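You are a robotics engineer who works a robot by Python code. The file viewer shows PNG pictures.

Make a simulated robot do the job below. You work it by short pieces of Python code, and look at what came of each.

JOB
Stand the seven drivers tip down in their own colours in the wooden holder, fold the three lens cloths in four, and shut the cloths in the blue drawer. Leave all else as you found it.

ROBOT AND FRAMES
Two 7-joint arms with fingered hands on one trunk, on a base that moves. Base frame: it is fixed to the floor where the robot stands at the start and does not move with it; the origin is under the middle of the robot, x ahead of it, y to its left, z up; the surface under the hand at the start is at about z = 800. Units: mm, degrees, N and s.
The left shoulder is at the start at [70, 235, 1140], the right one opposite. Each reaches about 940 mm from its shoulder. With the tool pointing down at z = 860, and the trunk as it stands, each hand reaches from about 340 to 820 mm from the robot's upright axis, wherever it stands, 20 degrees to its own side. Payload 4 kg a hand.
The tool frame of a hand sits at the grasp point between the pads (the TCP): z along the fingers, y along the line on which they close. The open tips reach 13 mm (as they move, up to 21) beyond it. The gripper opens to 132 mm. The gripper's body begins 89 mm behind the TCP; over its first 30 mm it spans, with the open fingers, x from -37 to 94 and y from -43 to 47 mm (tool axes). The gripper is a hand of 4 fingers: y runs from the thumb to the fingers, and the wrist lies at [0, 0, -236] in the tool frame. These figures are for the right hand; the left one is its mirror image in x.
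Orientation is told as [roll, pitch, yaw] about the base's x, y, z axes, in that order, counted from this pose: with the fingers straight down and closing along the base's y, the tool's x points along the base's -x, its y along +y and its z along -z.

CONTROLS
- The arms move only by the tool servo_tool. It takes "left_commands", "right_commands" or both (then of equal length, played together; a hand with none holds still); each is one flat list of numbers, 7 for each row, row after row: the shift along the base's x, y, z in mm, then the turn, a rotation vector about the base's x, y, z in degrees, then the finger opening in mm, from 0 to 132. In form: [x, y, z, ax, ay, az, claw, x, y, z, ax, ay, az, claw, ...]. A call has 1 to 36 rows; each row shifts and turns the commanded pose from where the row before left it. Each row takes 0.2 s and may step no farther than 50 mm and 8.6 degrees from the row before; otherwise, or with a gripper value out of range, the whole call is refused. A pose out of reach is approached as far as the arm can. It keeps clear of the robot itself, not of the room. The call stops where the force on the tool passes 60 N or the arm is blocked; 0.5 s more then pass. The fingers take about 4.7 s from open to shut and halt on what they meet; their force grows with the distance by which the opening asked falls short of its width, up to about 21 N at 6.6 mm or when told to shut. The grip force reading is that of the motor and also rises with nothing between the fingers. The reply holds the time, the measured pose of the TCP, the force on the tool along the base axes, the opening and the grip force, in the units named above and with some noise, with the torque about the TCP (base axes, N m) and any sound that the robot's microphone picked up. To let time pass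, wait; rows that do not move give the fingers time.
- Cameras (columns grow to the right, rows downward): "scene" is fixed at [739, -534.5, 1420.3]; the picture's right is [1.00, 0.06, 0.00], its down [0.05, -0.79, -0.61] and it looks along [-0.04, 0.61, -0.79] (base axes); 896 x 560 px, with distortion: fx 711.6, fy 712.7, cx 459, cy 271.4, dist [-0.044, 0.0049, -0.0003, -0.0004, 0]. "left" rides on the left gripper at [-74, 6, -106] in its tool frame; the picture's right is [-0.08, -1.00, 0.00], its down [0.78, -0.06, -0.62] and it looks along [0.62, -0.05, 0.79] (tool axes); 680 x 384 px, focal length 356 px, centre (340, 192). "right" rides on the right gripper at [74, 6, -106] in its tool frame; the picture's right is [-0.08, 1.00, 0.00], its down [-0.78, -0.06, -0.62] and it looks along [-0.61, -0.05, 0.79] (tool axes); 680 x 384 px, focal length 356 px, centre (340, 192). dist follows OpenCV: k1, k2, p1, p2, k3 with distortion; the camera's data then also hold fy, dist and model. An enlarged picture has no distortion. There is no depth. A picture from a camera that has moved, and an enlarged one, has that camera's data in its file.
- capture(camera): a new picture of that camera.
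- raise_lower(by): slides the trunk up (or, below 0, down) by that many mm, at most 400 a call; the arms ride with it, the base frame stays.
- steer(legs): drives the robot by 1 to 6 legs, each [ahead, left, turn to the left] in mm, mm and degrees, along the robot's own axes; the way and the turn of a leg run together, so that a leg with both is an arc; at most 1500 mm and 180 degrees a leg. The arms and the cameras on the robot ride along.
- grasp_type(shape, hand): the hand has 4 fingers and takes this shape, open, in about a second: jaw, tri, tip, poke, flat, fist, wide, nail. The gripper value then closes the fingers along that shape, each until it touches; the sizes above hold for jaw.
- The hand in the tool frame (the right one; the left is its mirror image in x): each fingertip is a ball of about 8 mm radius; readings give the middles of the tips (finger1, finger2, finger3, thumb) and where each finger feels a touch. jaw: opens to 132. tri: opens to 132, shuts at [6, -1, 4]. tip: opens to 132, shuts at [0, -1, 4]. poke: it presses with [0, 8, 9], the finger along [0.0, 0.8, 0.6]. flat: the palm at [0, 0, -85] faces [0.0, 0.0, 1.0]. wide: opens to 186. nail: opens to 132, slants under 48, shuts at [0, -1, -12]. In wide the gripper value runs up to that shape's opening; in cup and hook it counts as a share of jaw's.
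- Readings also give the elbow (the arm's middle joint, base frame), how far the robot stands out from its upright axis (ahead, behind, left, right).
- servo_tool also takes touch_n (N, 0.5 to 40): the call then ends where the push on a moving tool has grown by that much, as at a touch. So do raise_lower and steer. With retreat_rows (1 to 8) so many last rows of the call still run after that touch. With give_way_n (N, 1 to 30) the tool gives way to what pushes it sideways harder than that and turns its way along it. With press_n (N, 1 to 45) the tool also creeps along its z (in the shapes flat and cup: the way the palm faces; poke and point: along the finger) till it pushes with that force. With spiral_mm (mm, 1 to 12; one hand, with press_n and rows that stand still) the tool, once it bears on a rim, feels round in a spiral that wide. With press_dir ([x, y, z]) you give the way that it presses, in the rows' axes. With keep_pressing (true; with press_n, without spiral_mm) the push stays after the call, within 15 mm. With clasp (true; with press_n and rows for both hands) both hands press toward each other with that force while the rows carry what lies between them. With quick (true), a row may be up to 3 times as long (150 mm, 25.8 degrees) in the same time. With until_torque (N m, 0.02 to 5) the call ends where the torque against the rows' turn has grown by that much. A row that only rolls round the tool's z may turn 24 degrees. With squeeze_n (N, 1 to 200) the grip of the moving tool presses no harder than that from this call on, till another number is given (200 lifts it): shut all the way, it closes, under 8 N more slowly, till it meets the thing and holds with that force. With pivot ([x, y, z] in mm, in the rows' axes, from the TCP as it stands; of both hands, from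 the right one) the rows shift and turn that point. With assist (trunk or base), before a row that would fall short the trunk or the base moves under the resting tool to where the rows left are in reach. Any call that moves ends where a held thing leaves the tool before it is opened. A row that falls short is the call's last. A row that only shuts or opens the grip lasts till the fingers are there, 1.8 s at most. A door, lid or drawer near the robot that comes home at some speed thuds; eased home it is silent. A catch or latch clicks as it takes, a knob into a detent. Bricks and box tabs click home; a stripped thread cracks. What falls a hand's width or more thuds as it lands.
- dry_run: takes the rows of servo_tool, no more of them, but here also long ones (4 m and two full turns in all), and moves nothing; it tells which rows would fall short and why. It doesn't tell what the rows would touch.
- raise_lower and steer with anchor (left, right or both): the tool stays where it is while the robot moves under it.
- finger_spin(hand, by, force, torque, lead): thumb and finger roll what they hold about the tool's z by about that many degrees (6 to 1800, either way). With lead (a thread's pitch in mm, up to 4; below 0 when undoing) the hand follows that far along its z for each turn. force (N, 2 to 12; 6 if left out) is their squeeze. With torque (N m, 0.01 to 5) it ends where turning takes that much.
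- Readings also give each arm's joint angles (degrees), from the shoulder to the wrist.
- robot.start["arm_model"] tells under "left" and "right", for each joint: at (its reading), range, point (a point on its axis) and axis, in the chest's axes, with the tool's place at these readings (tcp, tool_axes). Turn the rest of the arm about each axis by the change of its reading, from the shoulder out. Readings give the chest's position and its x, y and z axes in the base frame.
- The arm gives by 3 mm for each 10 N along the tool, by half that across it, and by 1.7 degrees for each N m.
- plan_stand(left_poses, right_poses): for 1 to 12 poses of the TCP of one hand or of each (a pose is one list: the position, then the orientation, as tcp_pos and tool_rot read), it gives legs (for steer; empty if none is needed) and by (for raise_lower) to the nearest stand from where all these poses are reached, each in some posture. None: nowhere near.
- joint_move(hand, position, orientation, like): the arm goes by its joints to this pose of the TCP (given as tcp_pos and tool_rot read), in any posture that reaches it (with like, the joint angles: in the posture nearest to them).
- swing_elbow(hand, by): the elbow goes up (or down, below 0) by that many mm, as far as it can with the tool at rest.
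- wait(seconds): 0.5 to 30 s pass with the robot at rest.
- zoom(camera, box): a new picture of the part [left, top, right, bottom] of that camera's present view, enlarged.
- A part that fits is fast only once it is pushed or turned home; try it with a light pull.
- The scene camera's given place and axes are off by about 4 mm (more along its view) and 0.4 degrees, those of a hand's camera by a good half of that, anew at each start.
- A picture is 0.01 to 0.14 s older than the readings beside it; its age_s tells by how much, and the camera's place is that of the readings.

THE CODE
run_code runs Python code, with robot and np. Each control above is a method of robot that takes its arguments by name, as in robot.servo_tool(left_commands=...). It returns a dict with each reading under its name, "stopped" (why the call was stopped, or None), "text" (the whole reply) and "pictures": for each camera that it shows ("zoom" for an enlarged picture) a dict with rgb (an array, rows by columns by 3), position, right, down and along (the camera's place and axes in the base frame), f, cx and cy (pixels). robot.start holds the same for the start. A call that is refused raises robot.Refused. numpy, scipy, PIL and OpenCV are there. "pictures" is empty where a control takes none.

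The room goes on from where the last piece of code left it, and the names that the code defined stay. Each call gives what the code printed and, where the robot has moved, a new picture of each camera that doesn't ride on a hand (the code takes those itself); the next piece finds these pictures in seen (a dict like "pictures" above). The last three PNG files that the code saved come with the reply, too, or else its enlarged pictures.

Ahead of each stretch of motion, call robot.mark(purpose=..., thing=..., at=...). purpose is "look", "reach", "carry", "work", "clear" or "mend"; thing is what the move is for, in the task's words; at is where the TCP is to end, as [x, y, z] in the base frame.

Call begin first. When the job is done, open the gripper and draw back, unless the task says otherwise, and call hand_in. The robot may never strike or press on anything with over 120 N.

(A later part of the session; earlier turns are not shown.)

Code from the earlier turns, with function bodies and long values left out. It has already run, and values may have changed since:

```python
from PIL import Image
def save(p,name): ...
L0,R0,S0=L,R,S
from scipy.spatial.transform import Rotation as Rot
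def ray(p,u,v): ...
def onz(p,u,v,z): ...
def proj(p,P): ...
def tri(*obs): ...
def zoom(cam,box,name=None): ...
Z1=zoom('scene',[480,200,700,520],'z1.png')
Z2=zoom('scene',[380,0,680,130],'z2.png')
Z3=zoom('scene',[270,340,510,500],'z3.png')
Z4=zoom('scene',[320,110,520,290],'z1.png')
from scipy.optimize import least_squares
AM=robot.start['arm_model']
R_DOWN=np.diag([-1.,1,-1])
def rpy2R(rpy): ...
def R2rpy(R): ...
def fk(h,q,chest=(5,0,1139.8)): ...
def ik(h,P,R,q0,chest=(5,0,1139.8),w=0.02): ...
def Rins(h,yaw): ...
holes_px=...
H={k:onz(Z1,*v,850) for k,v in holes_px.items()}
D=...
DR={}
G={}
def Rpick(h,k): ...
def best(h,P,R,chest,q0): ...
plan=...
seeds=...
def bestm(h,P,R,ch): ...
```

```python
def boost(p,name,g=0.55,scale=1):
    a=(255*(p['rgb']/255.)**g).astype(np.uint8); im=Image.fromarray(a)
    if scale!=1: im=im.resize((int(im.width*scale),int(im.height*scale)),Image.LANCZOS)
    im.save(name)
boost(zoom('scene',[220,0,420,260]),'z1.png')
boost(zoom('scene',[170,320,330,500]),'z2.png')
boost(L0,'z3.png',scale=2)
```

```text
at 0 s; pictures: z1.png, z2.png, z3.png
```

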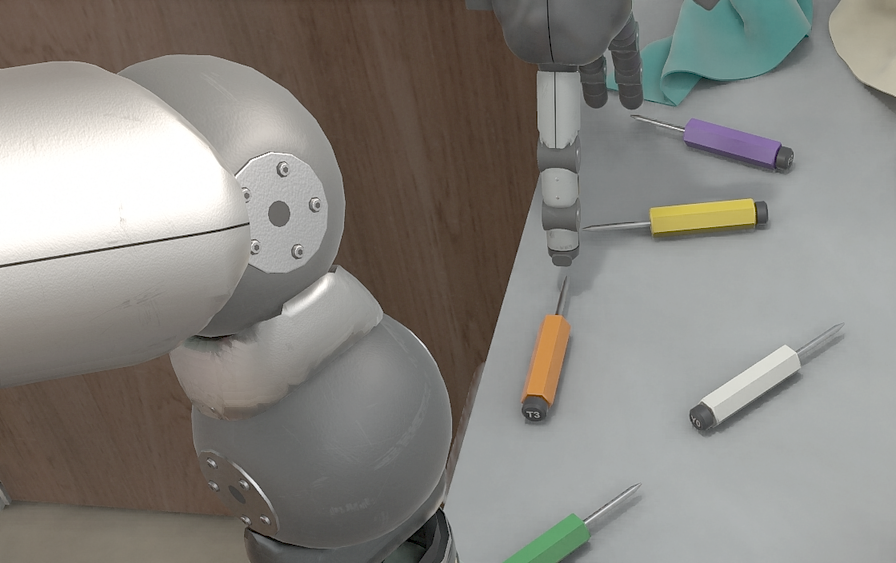

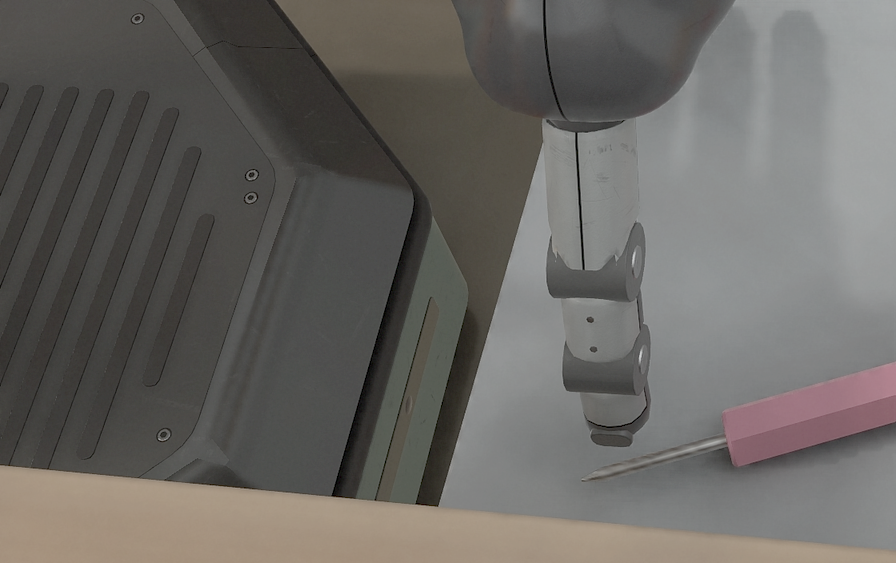

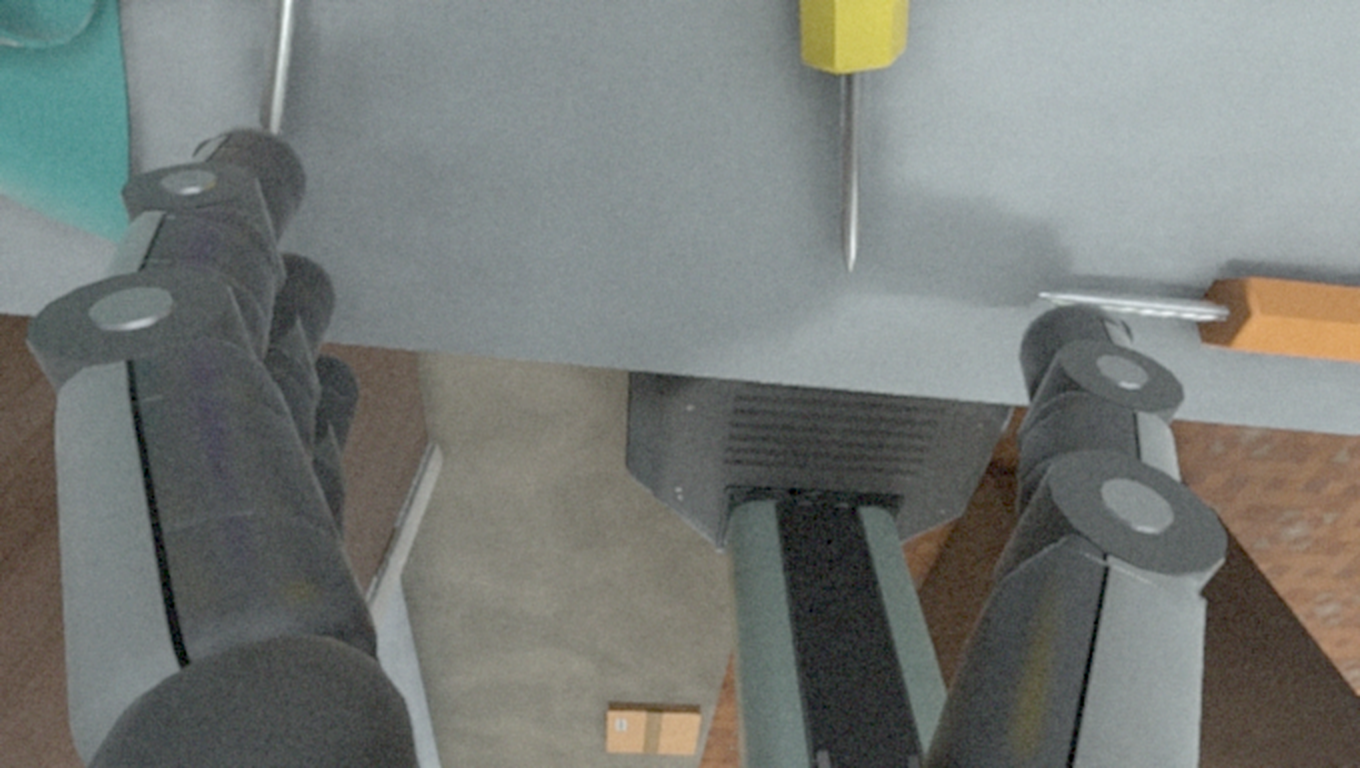

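```python
for uv in [(115,236),(225,240),(75,198),(0,196)]: print(uv,onz(S0,*uv,0))
for uv in [(418,352),(440,455),(402,575),(440,768)]: print('L',uv,onz(L0,uv[0]/2,uv[1]/2,0))
for z in (100,200,300): print(z,onz(S0,256,412,z))
from scipy.spatial.transform import Slerp
from scipy.ndimage import gaussian_filter1d
ST=dict(robot.start)
def upd(r):
    ST.update({k:v for k,v in r.items() if k not in('pictures',)}); return r
def pose(h): return np.array(ST[h+'_tcp_pos'],float),rpy2R(ST[h+'_tool_rot'])
CL={'left':132.,'right':132.}
def mkrows(h,wps,v=40,w=7.5,n=None,smooth=1.0,start=None):
    """wps: list of (pos|None,R|None,claw|None). Smooth path as rows."""
    P0,R0_=start if start is not None else pose(h); Ps=[P0];Rs=[R0_];Cs=[CL[h]]
    for P,R,c in wps:
        Ps.append(Ps[-1] if P is None else np.array(P,float));Rs.append(Rs[-1] if R is None else R);Cs.append(Cs[-1] if c is None else c)
    s=[0]
    for i in range(1,len(Ps)):
        a=np.degrees(Rot.from_matrix(Rs[i]@Rs[i-1].T).magnitude())
        s.append(s[-1]+max(np.linalg.norm(Ps[i]-Ps[i-1])/v,a/w,1e-3))
    s=np.array(s); N=int(np.ceil(s[-1]+(2 if s[-1]>1.5 else 0.0)))
    N=max(N,1,n or 0)
    wt=np.ones(N)
    if N>=4: wt[0]=wt[-1]=0.35; wt[1]=wt[-2]=0.75
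    elif N==3: wt[0]=wt[-1]=0.6
    t=np.r_[0,np.cumsum(wt)]/wt.sum()*s[-1]; t[-1]=s[-1]
    Pp=np.array([np.interp(t,s,np.array(Ps)[:,i]) for i in range(3)]).T
    if smooth and N>4 and len(wps)>1:
        Q=Pp.copy(); Q[1:-1]=Pp[1:-1]+smooth*0.25*(Pp[:-2]+Pp[2:]-2*Pp[1:-1]); Q[1]=Pp[1];Q[-2]=Pp[-2]; Pp=Q
    Rr=Slerp(s,Rot.from_matrix(np.array(Rs)))(np.clip(t,0,s[-1])); C=np.interp(t,s,Cs)
    rows=[]
    for i in range(1,N+1): rows.append(np.r_[Pp[i]-Pp[i-1],np.degrees((Rr[i]*Rr[i-1].inv()).as_rotvec()),C[i]])
    return np.array(rows)
def show(r,hs):
    print('t',r.get('time_s'),'stopped:',r['stopped'])
    for h in hs: print(' ',h,r[h+'_tcp_pos'],r[h+'_tool_rot'],'F',r[h+'_wrist_force'],'op',r[h+'_opening'],'g',r[h+'_gripper_force'],'q',np.round(r[h+'_joint angles']).astype(int).tolist(),'el',np.round(r[h+'_elbow']).astype(int).tolist())
    ex=[l for l in r['text'].split('\n') if any(k in l.lower() for k in ('sound','short','heard','touch','thud','click','mean'))]
    if ex: print('  ',ex)
def run(left=None,right=None,dry=False,**kw):
    rows={h:np.array(x,float) for h,x in (('left',left),('right',right)) if x is not None}
    N=max(len(x) for x in rows.values())
    for h in rows:
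        x=rows[h]
        if len(x)<N: rows[h]=np.vstack([x,np.tile(np.r_[np.zeros(6),x[-1,6]],(N-len(x),1))])
    if dry:
        k=int(np.ceil(N/36)); a={}
        for h,x in rows.items():
            out=[]
            for i in range(0,N,k):
                b=x[i:i+k]; R=Rot.identity()
                for q in b: R=Rot.from_rotvec(np.radians(q[3:6]))*R
                out+=list(b[:,:3].sum(0))+list(np.degrees(R.as_rotvec()))+[b[-1,6]]
            a[h+'_commands']=[round(float(v),3) for v in out]
        r=robot.dry_run(**a); print(r['text']); return r
    for i in range(0,N,36):
        r=upd(robot.servo_tool(**{h+'_commands':[round(float(v),3) for v in x[i:i+36].ravel()] for h,x in rows.items()},**kw))
        for h,x in rows.items(): CL[h]=float(x[min(i+35,N-1),6])
        if r['stopped']: break
    show(r,rows); return r
def go(h,wps,v=40,w=7.5,n=None,dry=False,**kw): return run(**{h:mkrows(h,wps,v,w,n)},dry=dry,**kw)
def grip(h,c,n=1,**kw): return run(**{h:[[0,0,0,0,0,0,c]]*n},**kw)
def cap(c,name=None,scale=2,g=0.8):
    p=robot.capture(camera=c)['pictures'][c]
    if name: boost(p,name,g,scale)
    return p
def mark(purpose,thing,at): robot.mark(purpose=purpose,thing=thing,at=[round(float(x),1) for x in at])
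for k,(A,d) in DR.items(): G[k]=A-d*81
print(G)
```

```text
(115, 236) [-247.05  620.95    0.  ]
(225, 240) [ 50.86 625.39  -0.  ]
(75, 198) [-410.64  749.74    0.  ]
(0, 196) [-629.52  745.03    0.  ]
L (418, 352) [-52.93 619.99   0.  ]
L (440, 455) [-285.06  615.35    0.  ]
L (402, 575) [-651.76  743.98    0.  ]
L (440, 768) [-1579.12   786.16     0.  ]
100 [283.68  95.37 100.  ]
200 [318.17  47.66 200.  ]
300 [352.65  -0.05 300.  ]
{'red': array([ 733.12, -257.26,  808.5 ]), 'pink': array([ 651.19, -272.98,  808.5 ]), 'yellow': array([668.25, 227.38, 808.5 ]), 'purple': array([681.99, 299.66, 808.5 ]), 'orange': array([583.34,  86.25, 808.5 ]), 'white': array([697.13,  76.84, 808.5 ]), 'green': array([594.08, -56.97, 808.5 ])}
at 0 s; pictures: none, as the robot has not moved
```

```python
Zh=zoom('scene',[160,200,400,480]); boost(Zh,'z1.png',0.7)
def ony(p,u,v,y):
    o,d=ray(p,u,v); return o+d*(y-o[1])/d[1]
for uv in [(340,284),(365,284),(368,302),(367,317),(343,316),(195,285),(178,285),(248,300),(305,462)]:
    print(uv,[ (ony(S0,*uv,y)-[584.7,-208,833.8]).round(0) for y in (-208,-222)])
```

```text
(340, 284) [array([ 40.,   0., 139.]), array([ 45., -14., 158.])]
(365, 284) [array([ 60.,   0., 141.]), array([ 64., -14., 160.])]
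(368, 302) [array([ 60.,   0., 117.]), array([ 64., -14., 137.])]
(367, 317) [array([57.,  0., 95.]), array([ 61., -14., 116.])]
(343, 316) [array([37.,  0., 94.]), array([ 42., -14., 115.])]
(195, 285) [array([-80.,   0., 128.]), array([-70., -14., 147.])]
(178, 285) [array([-94.,   0., 126.]), array([-84., -14., 146.])]
(248, 300) [array([-40.,   0., 110.]), array([-32., -14., 131.])]
(305, 462) [array([ -52.,    0., -226.]), array([ -43.,  -14., -191.])]
at 0 s; pictures: z1.png
```

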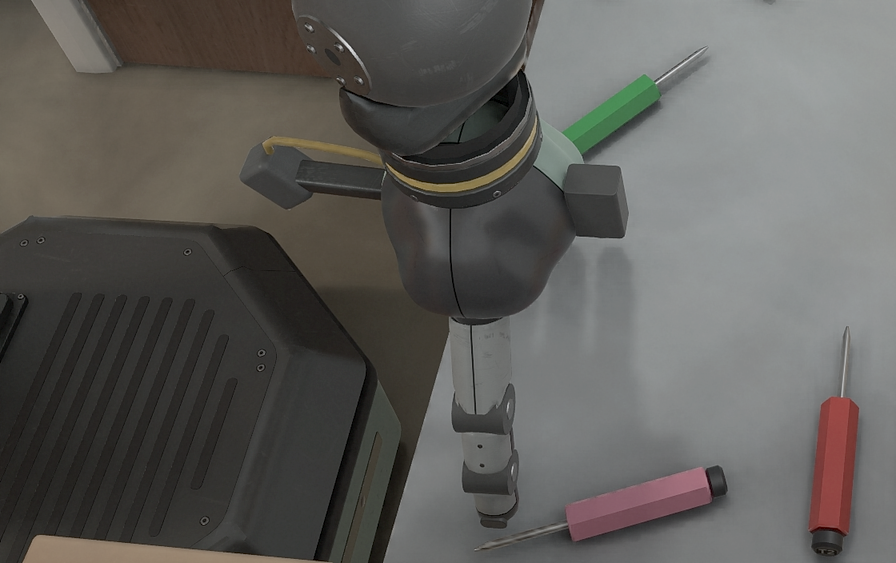

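```python
robot.servo_tool.__doc__ and print(robot.servo_tool.__doc__[:200])
Pr=G['white']+[-75,0,65]; Pl=G['purple']+[-75,0,75]
mark('reach','white driver (right hand), purple driver (left hand)',Pr+[75,0,0])
rr=mkrows('right',[([590,-190,880],None,120),(Pr,Rpick('right','white'),36)],v=30,n=16)
rl=mkrows('left',[([585,245,870],None,100),(Pl,Rpick('left','purple'),36)],v=30,n=16)
run(left=rl,right=rr)
r=upd(robot.steer(legs=[[75,0,0]])); print(r['text'])
R1=cap('right','R.png'); L1=cap('left','L.png')
```

```text
t 4.6 stopped: None
  left [605.6, 298.7, 883.9] [-0.3, 0.1, -19.7] F [0.3, 0.0, -0.1] op 35.1 g 0.0 q [116, 36, -125, 83, -74, 24, -156] el [344, 418, 1255]
  right [620.9, 76.1, 874.6] [0.0, 0.1, 46.5] F [-0.4, 0.0, 0.2] op 35.9 g 0.0 q [110, -17, -128, 49, -67, 42, 22] el [383, -111, 1230]
time_s: 6.3
left_tcp_pos: [680.4, 297.5, 884.8]
left_tool_rot: [-0.3, 0.1, -19.8]
left_wrist_force: [0.2, 0.2, -0.2]
left_moment: [-0.05, 0.06, 0.01]
left_opening: 35.1
left_gripper_force: 0.1
left_shape: jaw
left_fingertips: [[-23.0, 25.2, 5.1], [0.6, 25.0, 5.2], [23.5, 25.0, 5.2], [0.1, -26.8, 4.1]]
left_joint angles: [116.4, 35.8, -125.3, 82.7, -73.7, 23.5, -156.0]
left_elbow: [418.9, 417.0, 1256.1]
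right_tcp_pos: [695.6, 74.8, 875.3]
right_tool_rot: [0.0, 0.0, 46.4]
right_wrist_force: [0.1, -0.4, 0.2]
right_moment: [0.08, 0.02, 0.0]
right_opening: 36.1
right_gripper_force: 0.2
right_shape: jaw
right_fingertips: [[23.0, 26.3, 5.2], [-0.1, 25.5, 4.6], [-23.4, 25.8, 5.0], [0.6, -26.8, 2.9]]
right_joint angles: [109.6, -16.8, -127.6, 49.1, -67.5, 41.9, 21.7]
right_elbow: [457.0, -112.0, 1230.7]
trunk travel left (down, up): [-619.0, 321.0]
robot x, y, heading: [71.1, -1.0, -0.2]
stands out: [710.0, 290.0, 500.0, 300.0]
chest position: [79.5, 1.6, 1139.7]
chest axes: [[1.0, -0.0023, -0.0041], [0.0023, 1.0, -0.0016], [0.0041, 0.0016, 1.0]]
at 6 s; pictures: scene, R.png, L.png
```

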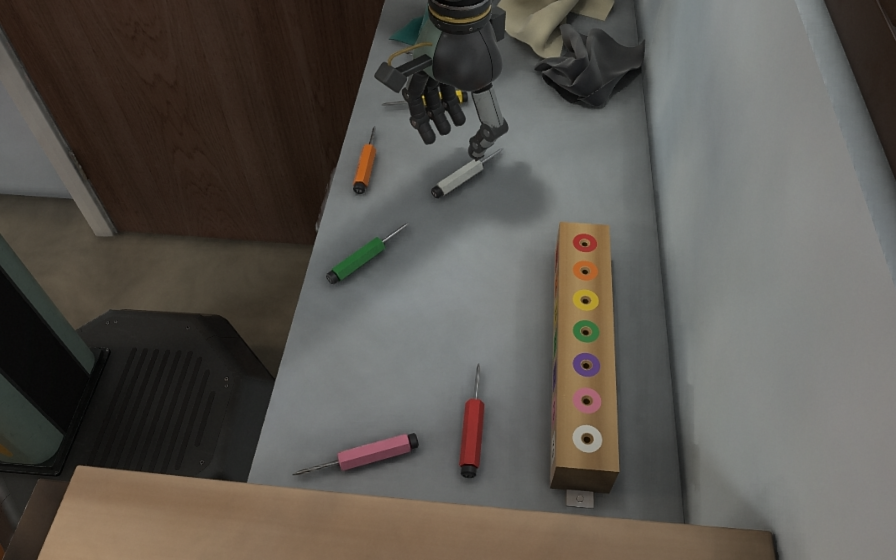

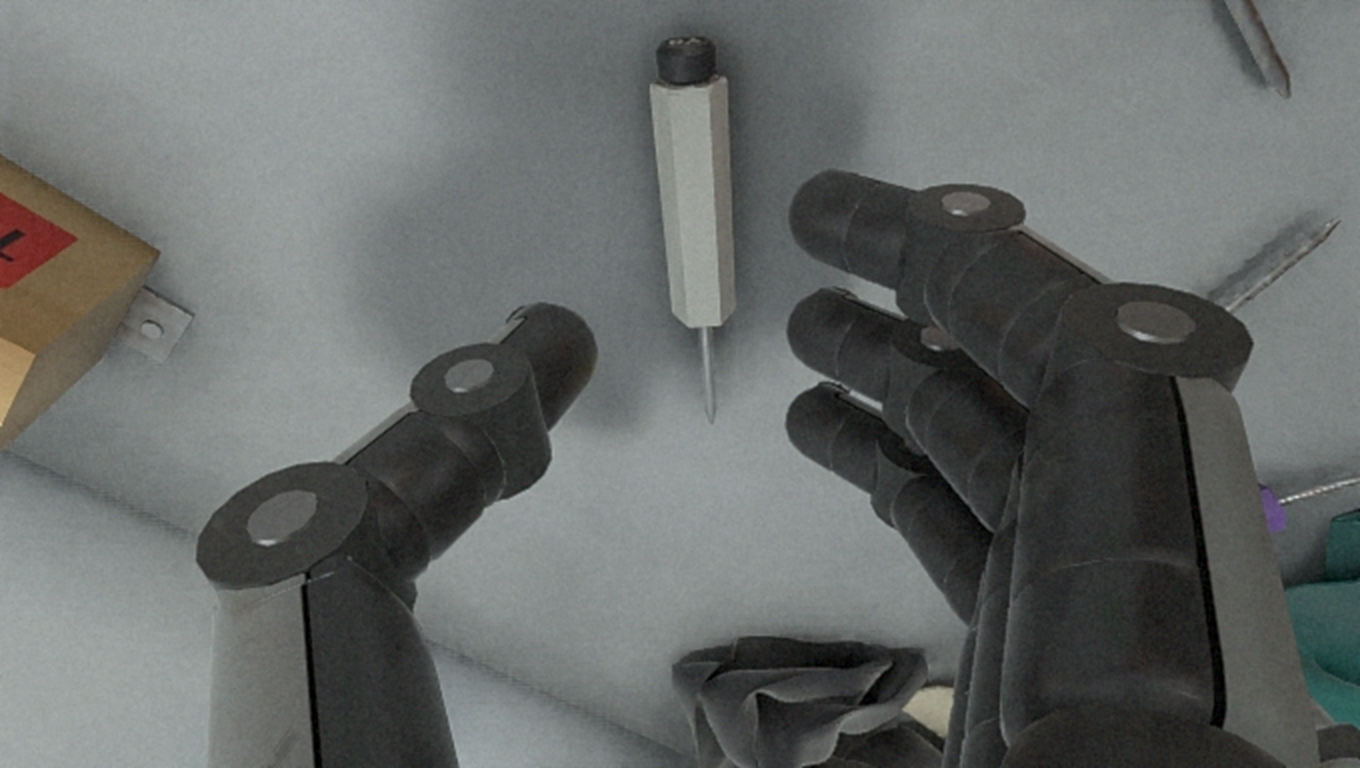

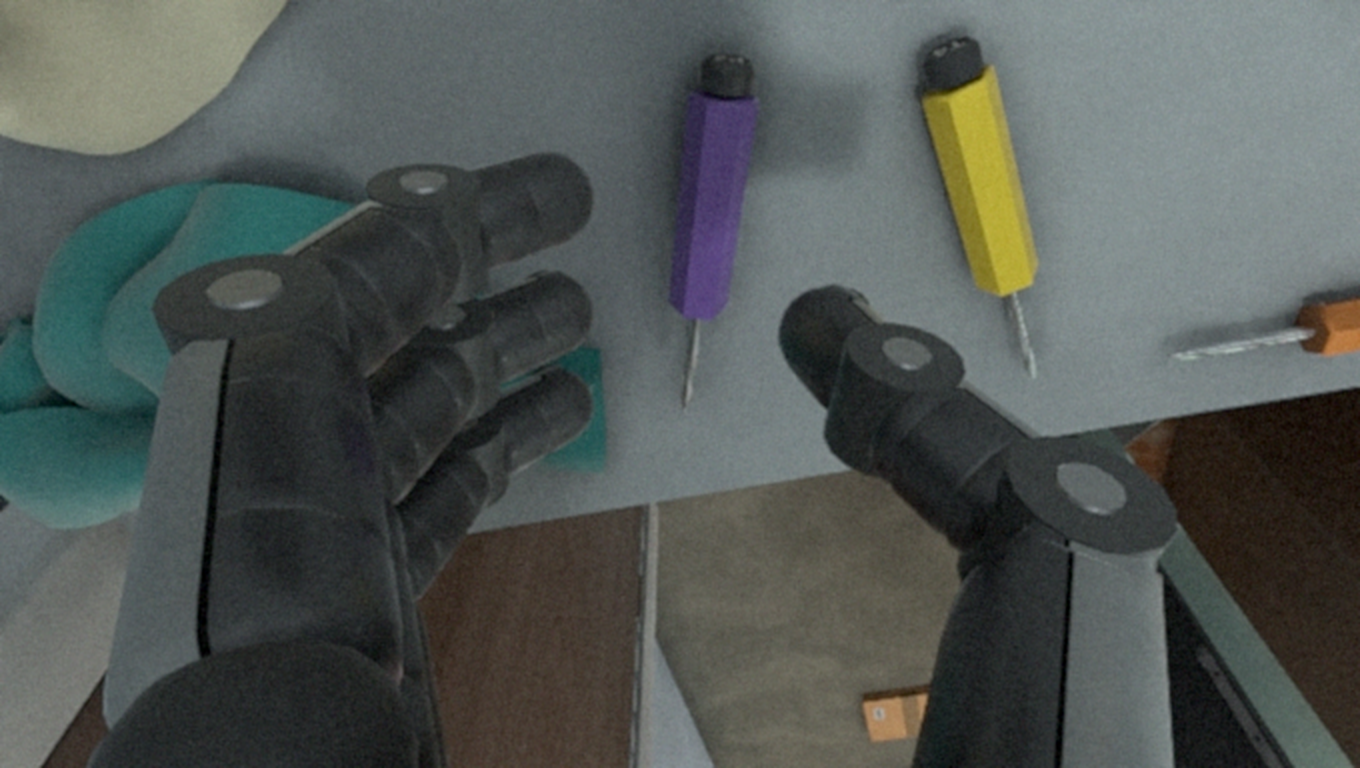

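```python
def h2(u,v): return (u-0.5)/2,(v-0.5)/2
print('white tip',tri((Z4,710,120),(R1,*h2(711,422))),onz(R1,*h2(711,422),808.5),DR['white'][0])
print('white cap',tri((Z4,493,263),(R1,*h2(686,46))),onz(R1,*h2(686,46),808.5))
print('purple tip',tri((Z2,72,227),(L1,*h2(685,407))),onz(L1,*h2(685,407),808.5),DR['purple'][0])
print('purple cap',tri((Z2,292,286),(L1,*h2(728,62))),onz(L1,*h2(728,62),808.5))
print('yellow tip',tri((Z2,6,382),(L1,*h2(1033,377))),tri((L0,*h2(851,271)),(L1,*h2(1033,377)),(R1,*h2(1338,221))))
for h,p in (('right',R1),('left',L1)):
    P,R=pose(h)
    for f in ST[h+'_fingertips']: print(h,proj(p,P+R@np.array(f))*2)
Zg=zoom('scene',[310,200,430,300],'z1.png')
```

```text
white tip (array([752.22, 140.01, 802.3 ]), [1.78, 1.78]) [746.87 134.36 808.5 ] [752.94 135.54 808.5 ]
white cap (array([671.1 ,  54.29, 804.53]), [1.25, 1.25]) [669.26  53.25 808.5 ]
purple tip (array([608.24, 316.52, 815.12]), [1.15, 1.15]) [604.23 317.37 808.5 ] [605.84 327.27 808.5 ]
purple cap (array([711.06, 278.66, 816.68]), [3.23, 3.23]) [705.67 279.17 808.5 ]
yellow tip (array([589.53, 206.94, 811.75]), [0.31, 0.31]) (array([587.51, 206.11, 810.76]), [0.63, 0.61, 0.15])
right [826.67 195.02]
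right [816.81 315.91]
right [813.5  411.02]
right [533.61 336.63]
left [543.01 203.48]
left [549.5  323.02]
left [553.55 416.4 ]
left [826.83 341.9 ]
at 6 s; pictures: z1.png
```

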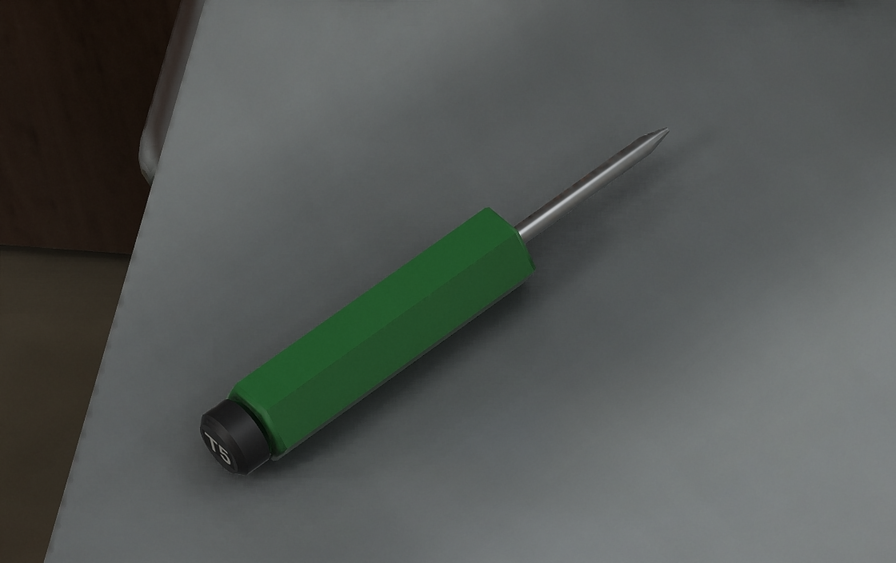

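```python
def lying(p,tip,cap_,z):
    A=onz(p,*h2(*tip),z);B=onz(p,*h2(*cap_),z);d=(A-B);Ln=np.linalg.norm(d);d/=Ln
    g=(A+B)/2-d*(81-57.0)
    print('len',round(Ln,1),'ang',round(np.degrees(np.arctan2(d[1],d[0])),1),'g',g)
    return g,np.degrees(np.arctan2(d[1],d[0]))
g,a=lying(R1,(711,422),(686,46),806)
R=rpy2R([0,0,a]); g=g+R[:,1]*0.7
mark('reach','white driver',[g[0],g[1],812])
go('right',[([g[0],g[1],822],R,32)],v=20)
r=run(right=[[0,0,-3,0,0,0,32]]*7,touch_n=2.5); print(r['text'])
R2=cap('right','R.png')
```

```text
len 113.9 ang 46.3 g [692.44  77.44 806.  ]
t 8.5 stopped: None
  right [692.3, 79.2, 822.3] [0.1, 0.0, 46.4] F [0.2, -0.2, 0.2] op 33.8 g 0.0 q [104, -17, -128, 49, -65, 37, 23] el [464, -110, 1200]
t 9.9 stopped: stopped in row 4 (right hand): the force on the tool changed by as much as was asked; the commanded pose now lies on the row's line, as far along as the tool got
  right [692.7, 78.7, 814.7] [0.1, 0.0, 46.4] F [0.0, 0.0, 0.4] op 34.1 g 0.1 q [103, -17, -128, 48, -64, 37, 23] el [465, -110, 1195]
time_s: 9.9
left_tcp_pos: [680.8, 297.6, 884.4]
left_tool_rot: [-0.3, 0.1, -19.8]
left_wrist_force: [0.3, 0.1, 0.0]
left_moment: [-0.01, 0.05, 0.0]
left_opening: 35.1
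left_gripper_force: 0.1
left_shape: jaw
left_fingertips: [[-23.0, 25.2, 5.1], [0.6, 25.0, 5.2], [23.5, 25.0, 5.2], [0.1, -26.8, 4.1]]
left_joint angles: [116.4, 35.8, -125.3, 82.6, -73.6, 23.5, -156.1]
left_elbow: [418.9, 417.0, 1256.1]
right_tcp_pos: [692.7, 78.7, 814.7]
right_tool_rot: [0.1, 0.0, 46.4]
right_wrist_force: [0.0, 0.0, 0.4]
right_moment: [0.01, 0.0, 0.0]
right_opening: 34.1
right_gripper_force: 0.1
right_shape: jaw
right_fingertips: [[23.1, 23.7, 5.1], [-0.1, 23.8, 5.2], [-22.9, 23.6, 4.9], [0.5, -25.9, 2.8]]
right_joint angles: [103.1, -17.3, -128.2, 48.2, -64.3, 36.6, 23.3]
right_elbow: [465.0, -110.0, 1195.0]
right joints allow a turn about the tool's z of: [170.0, -210.0]
trunk travel left (down, up): [-619.0, 321.0]
robot x, y, heading: [71.0, -1.0, -0.2]
stands out: [710.0, 290.0, 500.0, 310.0]
chest position: [79.7, 1.6, 1139.6]
chest axes: [[1.0, -0.0022, -0.0044], [0.0022, 1.0, -0.0016], [0.0044, 0.0016, 1.0]]
stopped in row 4 (right hand): the force on the tool changed by as much as was asked; the commanded pose now lies on the row's line, as far along as the tool got
at 10 s; pictures: scene, R.png
```

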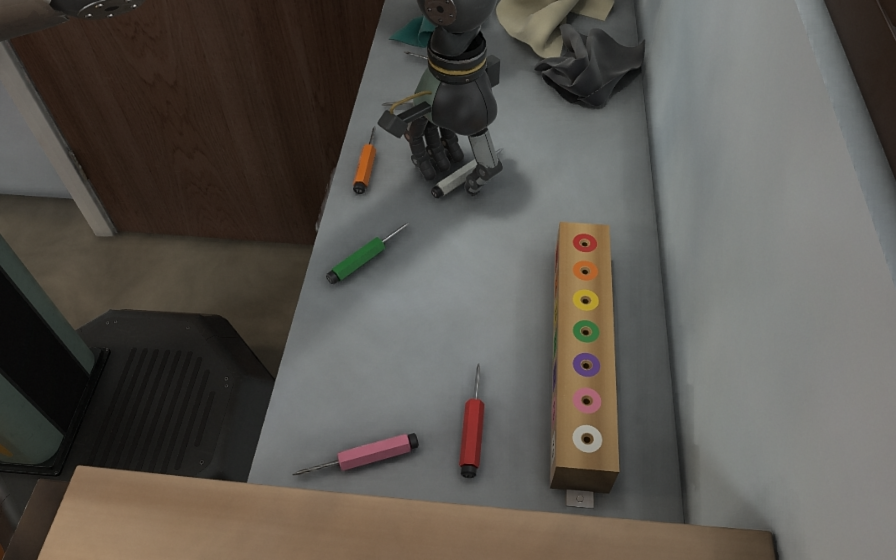

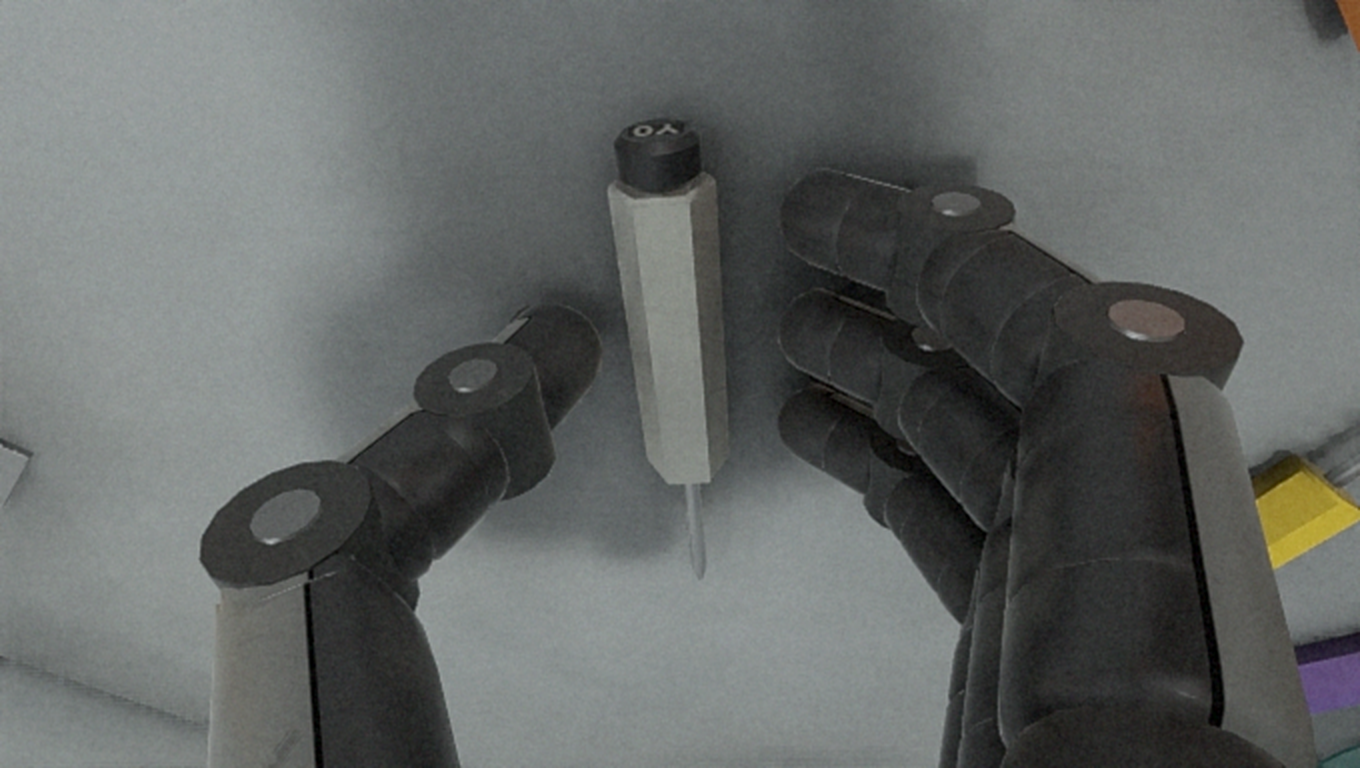

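```python
r=grip('right',0,2,squeeze_n=16); print(r['right_fingertips']); print([l for l in r['text'].split('\n') if 'touch' in l or 'feel' in l])
R3=cap('right','R.png')
P,R=pose('right')
mark('carry','white driver',H['white']+[0,0,38])
r=go('right',[(P+[0,-5,35],None,0)],v=15); print(r['right_fingertips'])
R4=cap('right','R2.png')
```

```text
t 11.8 stopped: None
  right [692.7, 78.6, 814.9] [0.1, 0.0, 46.4] F [0.1, -0.1, 1.1] op 14.0 g 15.7 q [103, -17, -128, 48, -64, 37, 23] el [465, -110, 1195]
   ['left_mean force: [0.23, 0.13, 0.04]', 'right_mean force: [0.1, -0.07, 0.9]', 'right_touch: [[23.7, 7.7, 7.0], [-0.1, 7.6, 7.3], [-22.6, 7.3, 7.4], [0.7, -10.1, 5.8]]']
[[23.1, 13.1, 4.9], [-0.1, 13.1, 4.6], [-23.4, 12.5, 5.6], [0.1, -16.0, 3.3]]
['right_touch: [[23.7, 7.7, 7.0], [-0.1, 7.6, 7.3], [-22.6, 7.3, 7.4], [0.7, -10.1, 5.8]]']
t 13.0 stopped: None
  right [692.4, 73.5, 850.1] [0.1, 0.0, 46.4] F [0.0, -0.1, -0.5] op 13.8 g 16.2 q [107, -16, -126, 51, -67, 38, 23] el [463, -118, 1218]
   ['right_touch: [[22.9, 6.3, 6.8], [0.5, 6.6, 7.9], [-22.7, 6.5, 7.0], [0.7, -10.0, 6.7]]']
[[23.1, 13.1, 4.9], [-0.1, 13.1, 4.6], [-23.4, 12.5, 5.6], [0.1, -16.0, 3.3]]
at 13 s; pictures: scene, R.png, R2.png
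```

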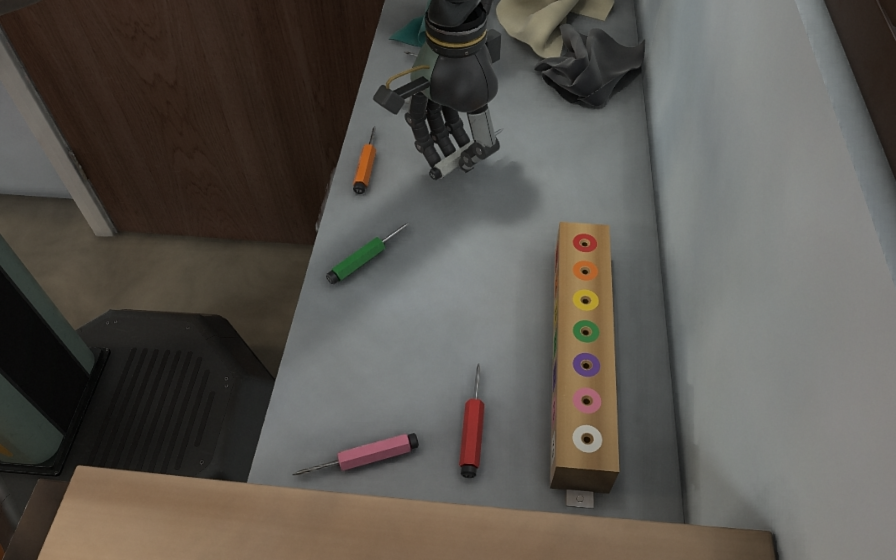

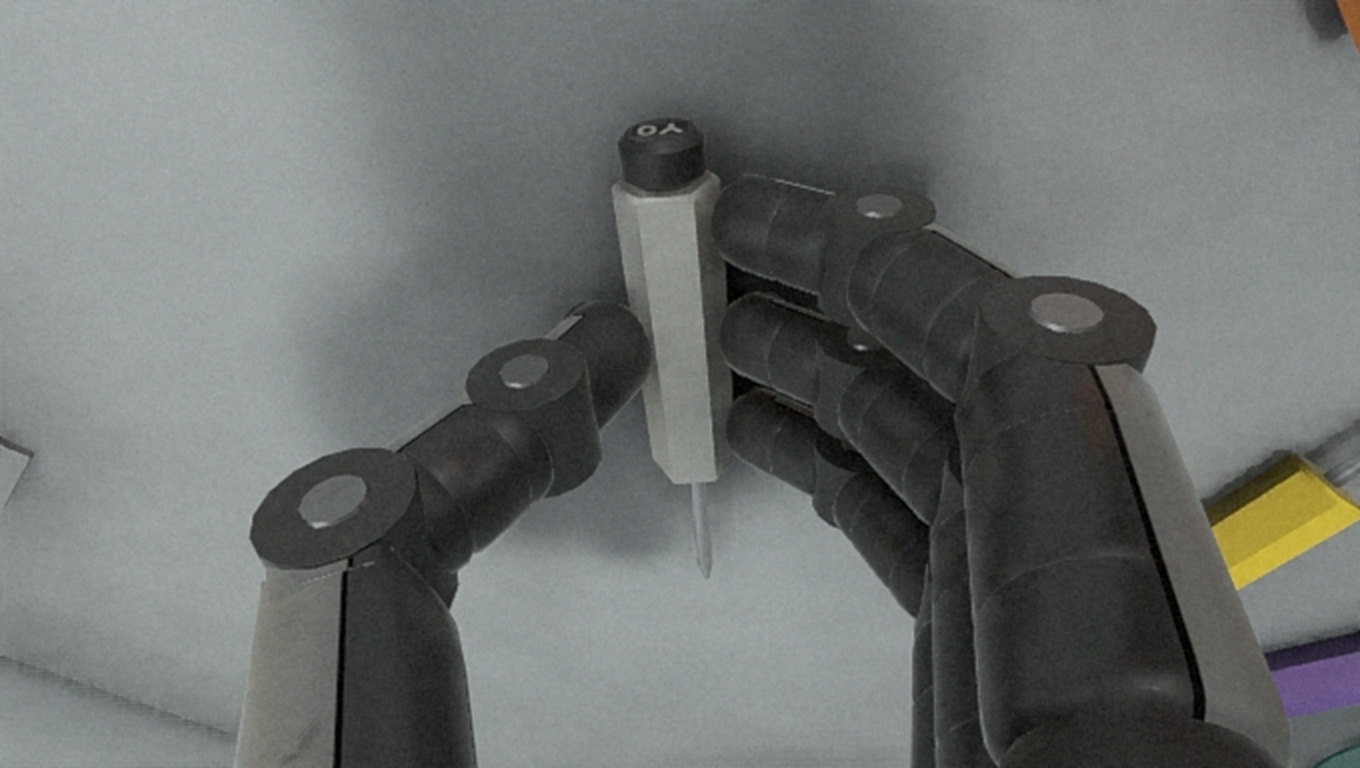

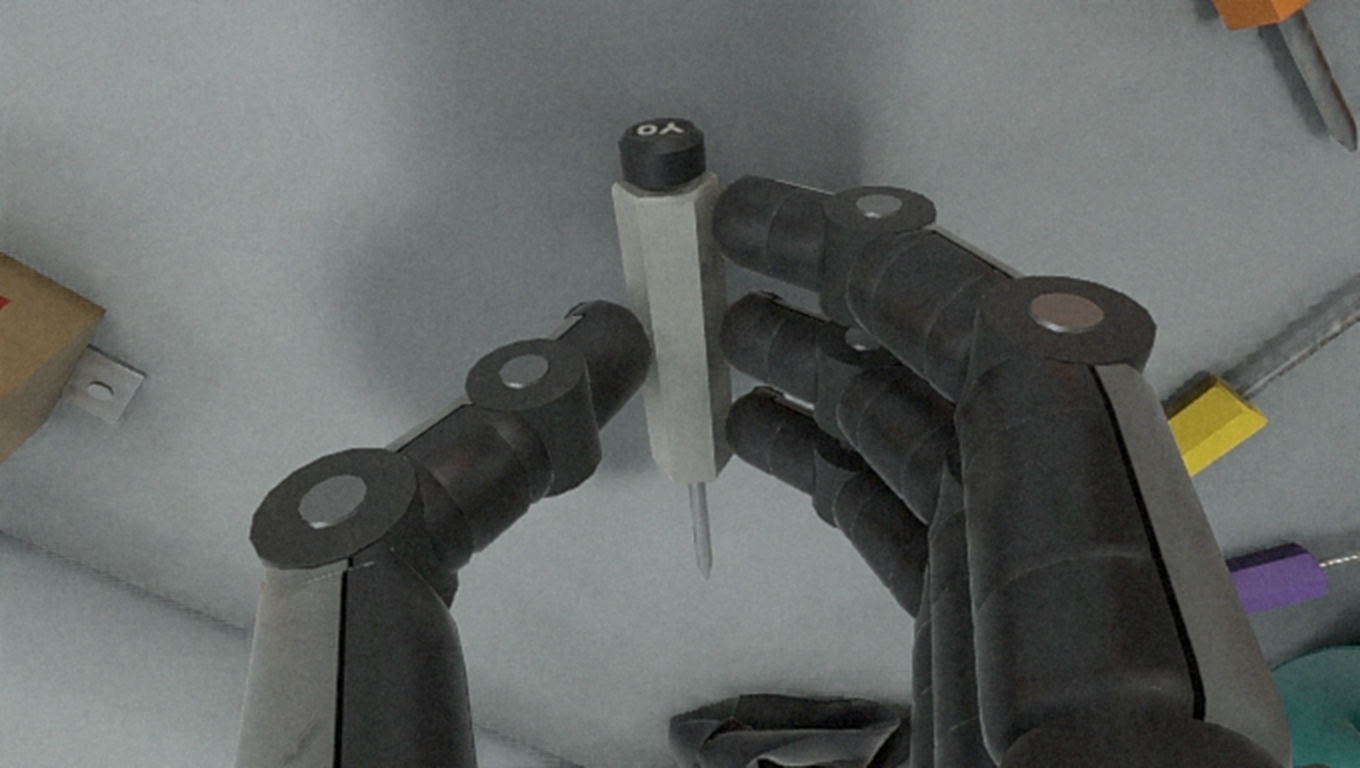

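```python
def handpts(h):
    s=1 if h=='right' else -1
    return [(np.array([s*x,y,z],float),r) for x,y,z,r in [(74,6,-106,24),(-50,0,-135,22),(0,0,-110,45),(0,0,-170,48),(0,0,-236,62),(23,55,-35,13),(-23,55,-35,13),(0,-55,-35,13),(0,0,5,9)]]
def poses_of(h,rows,start=None):
    P,R=start if start is not None else pose(h); out=[]
    for q in rows:
        P=P+q[:3];R=Rot.from_rotvec(np.radians(q[3:6])).as_matrix()@R; out.append((P,R))
    return out
def clear(h,rows,drv=True,start=None):
    res=dict(wall=1e9,table=1e9,shelf=1e9,holder=1e9,left=1e9)
    pts=handpts(h)+([(np.array([-81. if h=='right' else 81.,0,7]),1)] if drv else [])
    for P,R in poses_of(h,rows,start):
        for p,r in pts:
            X=P+R@p
            res['wall']=min(res['wall'],925+0.03*(X[1]+317)-X[0]-r); res['table']=min(res['table'],X[2]-r-801); res['left']=min(res['left'],615-X[1]-r)
            res['shelf']=min(res['shelf'],np.linalg.norm(np.maximum(0,[440-X[0],X[1]+358,X[2]-985]))-r)
            res['holder']=min(res['holder'],np.linalg.norm(np.maximum(0,[abs(X[0]-836)-30,abs(X[1]+159)-138,X[2]-851]))-r)
    print({k:round(v) for k,v in res.items()})
def track(h,rows):
    q=np.array(ST[h+'_joint angles'],float); ch=np.array(ST['chest position'],float)
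    for i,(P,R) in enumerate(poses_of(h,rows)):
        q,e,m=best(h,P,R,ch,q)
        if i%4==0 or i==len(rows)-1: print(i,P.round(0),R[:,2].round(2),R[:,0].round(2),q.round(0),round(e,1),round(m))
def hover(h,k,yaw,up=12,tip=None):
    R=Rins(h,yaw); t=np.array(tip if tip is not None else [-81 if h=='right' else 81,-1.5,7.])
    return H[k]+[0,0,up]-R@t,R
Pf,Rf=hover('right','white',-35,14)
P,R=pose('right')
Rm=Slerp([0,1],Rot.from_matrix([R,Rf]))([0.3,0.85]).as_matrix()
print(np.degrees(Rot.from_matrix(Rf@R.T).as_rotvec()))
rows=mkrows('right',[([690,-30,930],Rm[0],0),([770,-220,965],Rm[1],0),(Pf,Rf,0)]); print(len(rows))
clear('right',rows); track('right',rows); run(right=rows,dry=True);
```

```text
[-99.2   -9.99  75.64]
19
{'wall': 87, 'table': 41, 'shelf': 54, 'holder': 12, 'left': 470}
0 [692.  66. 856.] [ 0.   -0.03 -1.  ] [-0.67 -0.74  0.02] [ 108.  -17. -130.   49.  -66.   41.   21.] 0.2 6
4 [690.  -9. 914.] [ 0.1  -0.39 -0.92] [-0.44 -0.84  0.31] [ 114.  -22. -135.   51.  -83.   36.   -3.] 2.4 1
8 [715. -89. 941.] [ 0.3  -0.66 -0.69] [-0.21 -0.75  0.62] [ 119.  -22. -142.   66.  -83.   22.  -14.] 6.4 1
12 [ 749. -169.  956.] [ 0.54 -0.75 -0.39] [-0.05 -0.49  0.87] [ 119.  -17. -146.   81.  -83.   -2.  -22.] 10.5 1
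16 [ 801. -246.  954.] [ 0.77 -0.64 -0.08] [ 0.01 -0.11  0.99] [ 112.   -1. -146.   87.  -83.  -40.  -41.] 24.4 1
18 [ 826. -266.  945.] [ 0.82 -0.57 -0.  ] [0. 0. 1.] [ 105.    2. -146.   82.  -83.  -55.  -47.] 14.9 1
right hand would fall short: row 5, 6, 7, 8, 9, 10, 11, 12, 13, 14, 15, 16, 17, 18, 19 (row 5: the arm would meet the robot's body; short by 15.0 mm and 4.0 degrees; another posture of the arm reaches the last pose; with assist the robot looks for a place from which the rows are in reach)
right fingertips at the last pose, as now bent (base frame): [[823.0, -280.0, 967.0], [823.0, -280.0, 944.0], [823.0, -280.0, 921.0], [837.0, -255.0, 944.0]]
at 13 s; pictures: scene
```

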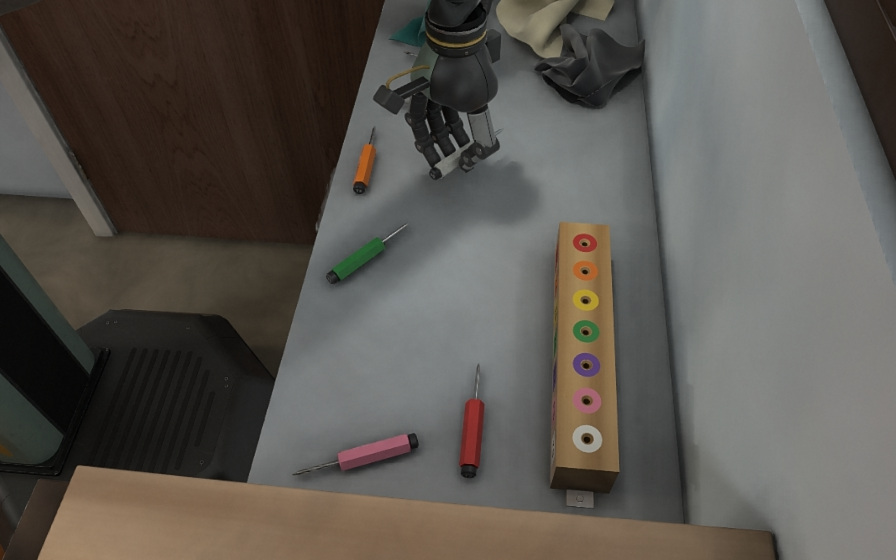

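```python
def goalq(h,P,R,seed):
    return best(h,P,R,np.array(ST['chest position'],float),np.array(seed,float))
def jpath(h,q1,via,claw,K=8,q0=None,start=None,Rf=None,v=40,w=7.8):
    """orientation from joint interpolation; position along the polyline via"""
    ch=np.array(ST['chest position'],float); q0=np.array(ST[h+'_joint angles'],float) if q0 is None else q0
    P0=(start or pose(h))[0]; pts=np.array([P0]+[np.array(x,float) for x in via])
    from scipy.interpolate import PchipInterpolator
    s=np.r_[0,np.cumsum(np.linalg.norm(np.diff(pts,axis=0),axis=1))]; f=PchipInterpolator(s/s[-1],pts)
    wps=[]
    for t in np.linspace(0,1,K+1)[1:]:
        R=fk(h,q0+(q1-q0)*t,ch)[1]
        if t==1 and Rf is not None: R=Rf
        wps.append((f(t),R,claw(t) if callable(claw) else claw))
    return mkrows(h,wps,v=v,w=w,start=start)
q1,e,m=goalq('right',Pf,Rf,[80,27,-114,82,-7,-98,-144]); print(q1,e,m)
rows=jpath('right',q1,[[700,-20,925],[745,-190,965],Pf],0,Rf=Rf); print(len(rows))
clear('right',rows); track('right',rows); run(right=rows,dry=True);
```

```text
[  86.62   32.04 -113.25   91.9   -11.72  -95.78 -143.33] 0.013455000038624543 19.221454204588767
24
{'wall': 87, 'table': 39, 'shelf': 54, 'holder': 12, 'left': 479}
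0 [693.  70. 854.] [ 0.02 -0.   -1.  ] [-0.66 -0.75 -0.01] [ 108.  -15. -127.   53.  -65.   37.   22.] 0.1 8
4 [695.  26. 895.] [ 0.26  0.02 -0.96] [-0.27 -0.96 -0.1 ] [ 117.    1. -121.   82.  -59.   16.    9.] 0.0 24
8 [702. -31. 928.] [ 0.53  0.06 -0.85] [ 0.15 -0.99  0.03] [ 121.   14. -120.  103.  -57.   -7.  -11.] 0.0 27
12 [ 716. -104.  951.] [ 0.77  0.05 -0.63] [ 0.36 -0.86  0.37] [ 119.   28. -120.  117.  -58.  -35.  -37.] 0.0 26
16 [ 742. -181.  964.] [ 0.93 -0.12 -0.35] [ 0.21 -0.6   0.77] [ 113.   31. -123.  119.  -65.  -62.  -53.] 0.1 19
20 [ 792. -241.  956.] [ 0.91 -0.41 -0.1 ] [ 0.01 -0.21  0.98] [  88.   39. -106.  106.  -37.  -91. -116.] 0.0 24
23 [ 826. -266.  945.] [ 0.82 -0.57  0.  ] [-0.  0.  1.] [  87.   32. -113.   92.  -12.  -96. -143.] 0.0 19
right hand would fall short: row 21, 22, 23 (row 21: joint 3, 5 at its end (1 is at the shoulder); short by 7.0 mm and 3.0 degrees; another posture of the arm reaches the last pose; with assist the robot looks for a place from which the rows are in reach)
right fingertips at the last pose, as now bent (base frame): [[823.0, -280.0, 968.0], [823.0, -280.0, 945.0], [823.0, -280.0, 922.0], [838.0, -255.0, 945.0]]
at 13 s; pictures: scene
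```

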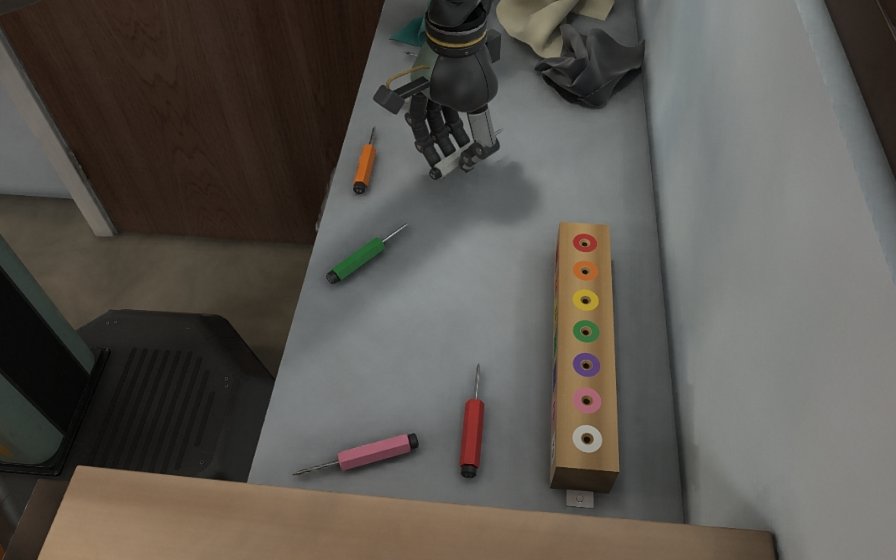

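```python
def jrows(h,q1,q0=None,N=24,claw=0):
    ch=np.array(ST['chest position'],float); q0=np.array(ST[h+'_joint angles'],float) if q0 is None else np.array(q0,float)
    ps=[fk(h,q0+(q1-q0)*t,ch) for t in np.linspace(0,1,N+1)]
    rows=np.array([np.r_[ps[i][0]-ps[i-1][0],np.degrees(Rot.from_matrix(ps[i][1]@ps[i-1][1].T).as_rotvec()),claw] for i in range(1,N+1)])
    return rows,ps
rows,ps=jrows('right',q1)
for p in ps[::3]: print(p[0].round(0),p[1][:,2].round(2),p[1][:,0].round(2),p[2][3].round(0))
clear('right',rows); run(right=rows,dry=True);
```

```text
[689.  75. 855.] [ 0.01  0.   -1.  ] [-0.69 -0.73 -0.01] [ 463. -116. 1220.]
[745.  52. 832.] [ 0.21  0.02 -0.98] [-0.35 -0.93 -0.1 ] [ 476. -150. 1209.]
[796.  33. 822.] [ 0.42  0.05 -0.91] [ 0.   -1.   -0.06] [ 486. -185. 1196.]
[839.  11. 826.] [ 0.61  0.07 -0.79] [ 0.26 -0.96  0.11] [ 491. -221. 1182.]
[870. -20. 842.] [ 0.77  0.05 -0.63] [ 0.36 -0.86  0.37] [ 492. -256. 1167.]
[888. -63. 867.] [ 0.89 -0.03 -0.45] [ 0.3  -0.72  0.63] [ 489. -292. 1152.]
[ 889. -121.  896.] [ 0.95 -0.17 -0.27] [ 0.15 -0.52  0.84] [ 481. -327. 1138.]
[ 868. -191.  923.] [ 0.93 -0.36 -0.12] [ 0.02 -0.27  0.96] [ 469. -361. 1124.]
[ 826. -266.  945.] [ 0.82 -0.57 -0.  ] [ 0. -0.  1.] [ 453. -394. 1111.]
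{'wall': 24, 'table': -2, 'shelf': 52, 'holder': -13, 'left': 483}
every row is in reach
right fingertips at the last pose, as now bent (base frame): [[825.0, -282.0, 962.0], [825.0, -282.0, 939.0], [826.0, -282.0, 916.0], [841.0, -257.0, 940.0]]
at 13 s; pictures: scene
```

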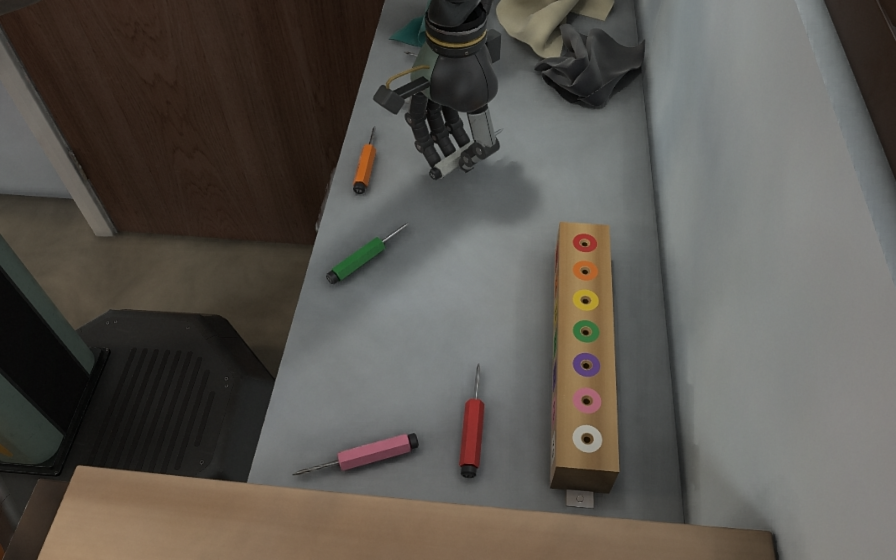

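```python
def jbump(h,q1,Pf,Rf,claw,bump=(-50,0,90),q0=None,start=None,K=12,pre=None,post=None,v=42,w=8.0,pk=0.8):
    ch=np.array(ST['chest position'],float); q0=np.array(ST[h+'_joint angles'],float) if q0 is None else np.array(q0,float)
    P0,R0_=start or pose(h)
    if pre: P0=np.array(pre[-1][0],float)
    e0=P0-fk(h,q0,ch)[0]; e1=Pf-fk(h,q1,ch)[0]; wps=list(pre or [])
    for t in np.linspace(0,1,K+1)[1:]:
        P,R,_=fk(h,q0+(q1-q0)*t,ch); P=P+e0*(1-t)+e1*t+np.array(bump)*np.sin(np.pi*t**pk)
        if t==1: R=Rf
        wps.append((P,R,claw(t) if callable(claw) else claw))
    return mkrows(h,wps+list(post or []),v=v,w=w,start=start)
rows=jbump('right',q1,Pf,Rf,0,bump=(-60,-10,95)); print(len(rows))
for P,R in poses_of('right',rows)[::3]: print(P.round(0))
clear('right',rows); run(right=rows,dry=True);
```

```text
24
[694.  70. 854.]
[713.  47. 879.]
[743.  26. 898.]
[778.   2. 915.]
[814. -32. 932.]
[842. -84. 946.]
[ 853. -156.  953.]
[ 838. -235.  949.]
{'wall': 63, 'table': 39, 'shelf': 54, 'holder': 12, 'left': 478}
every row is in reach
right fingertips at the last pose, as now bent (base frame): [[822.0, -280.0, 967.0], [822.0, -280.0, 944.0], [822.0, -280.0, 921.0], [837.0, -255.0, 944.0]]
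at 13 s; pictures: scene
```

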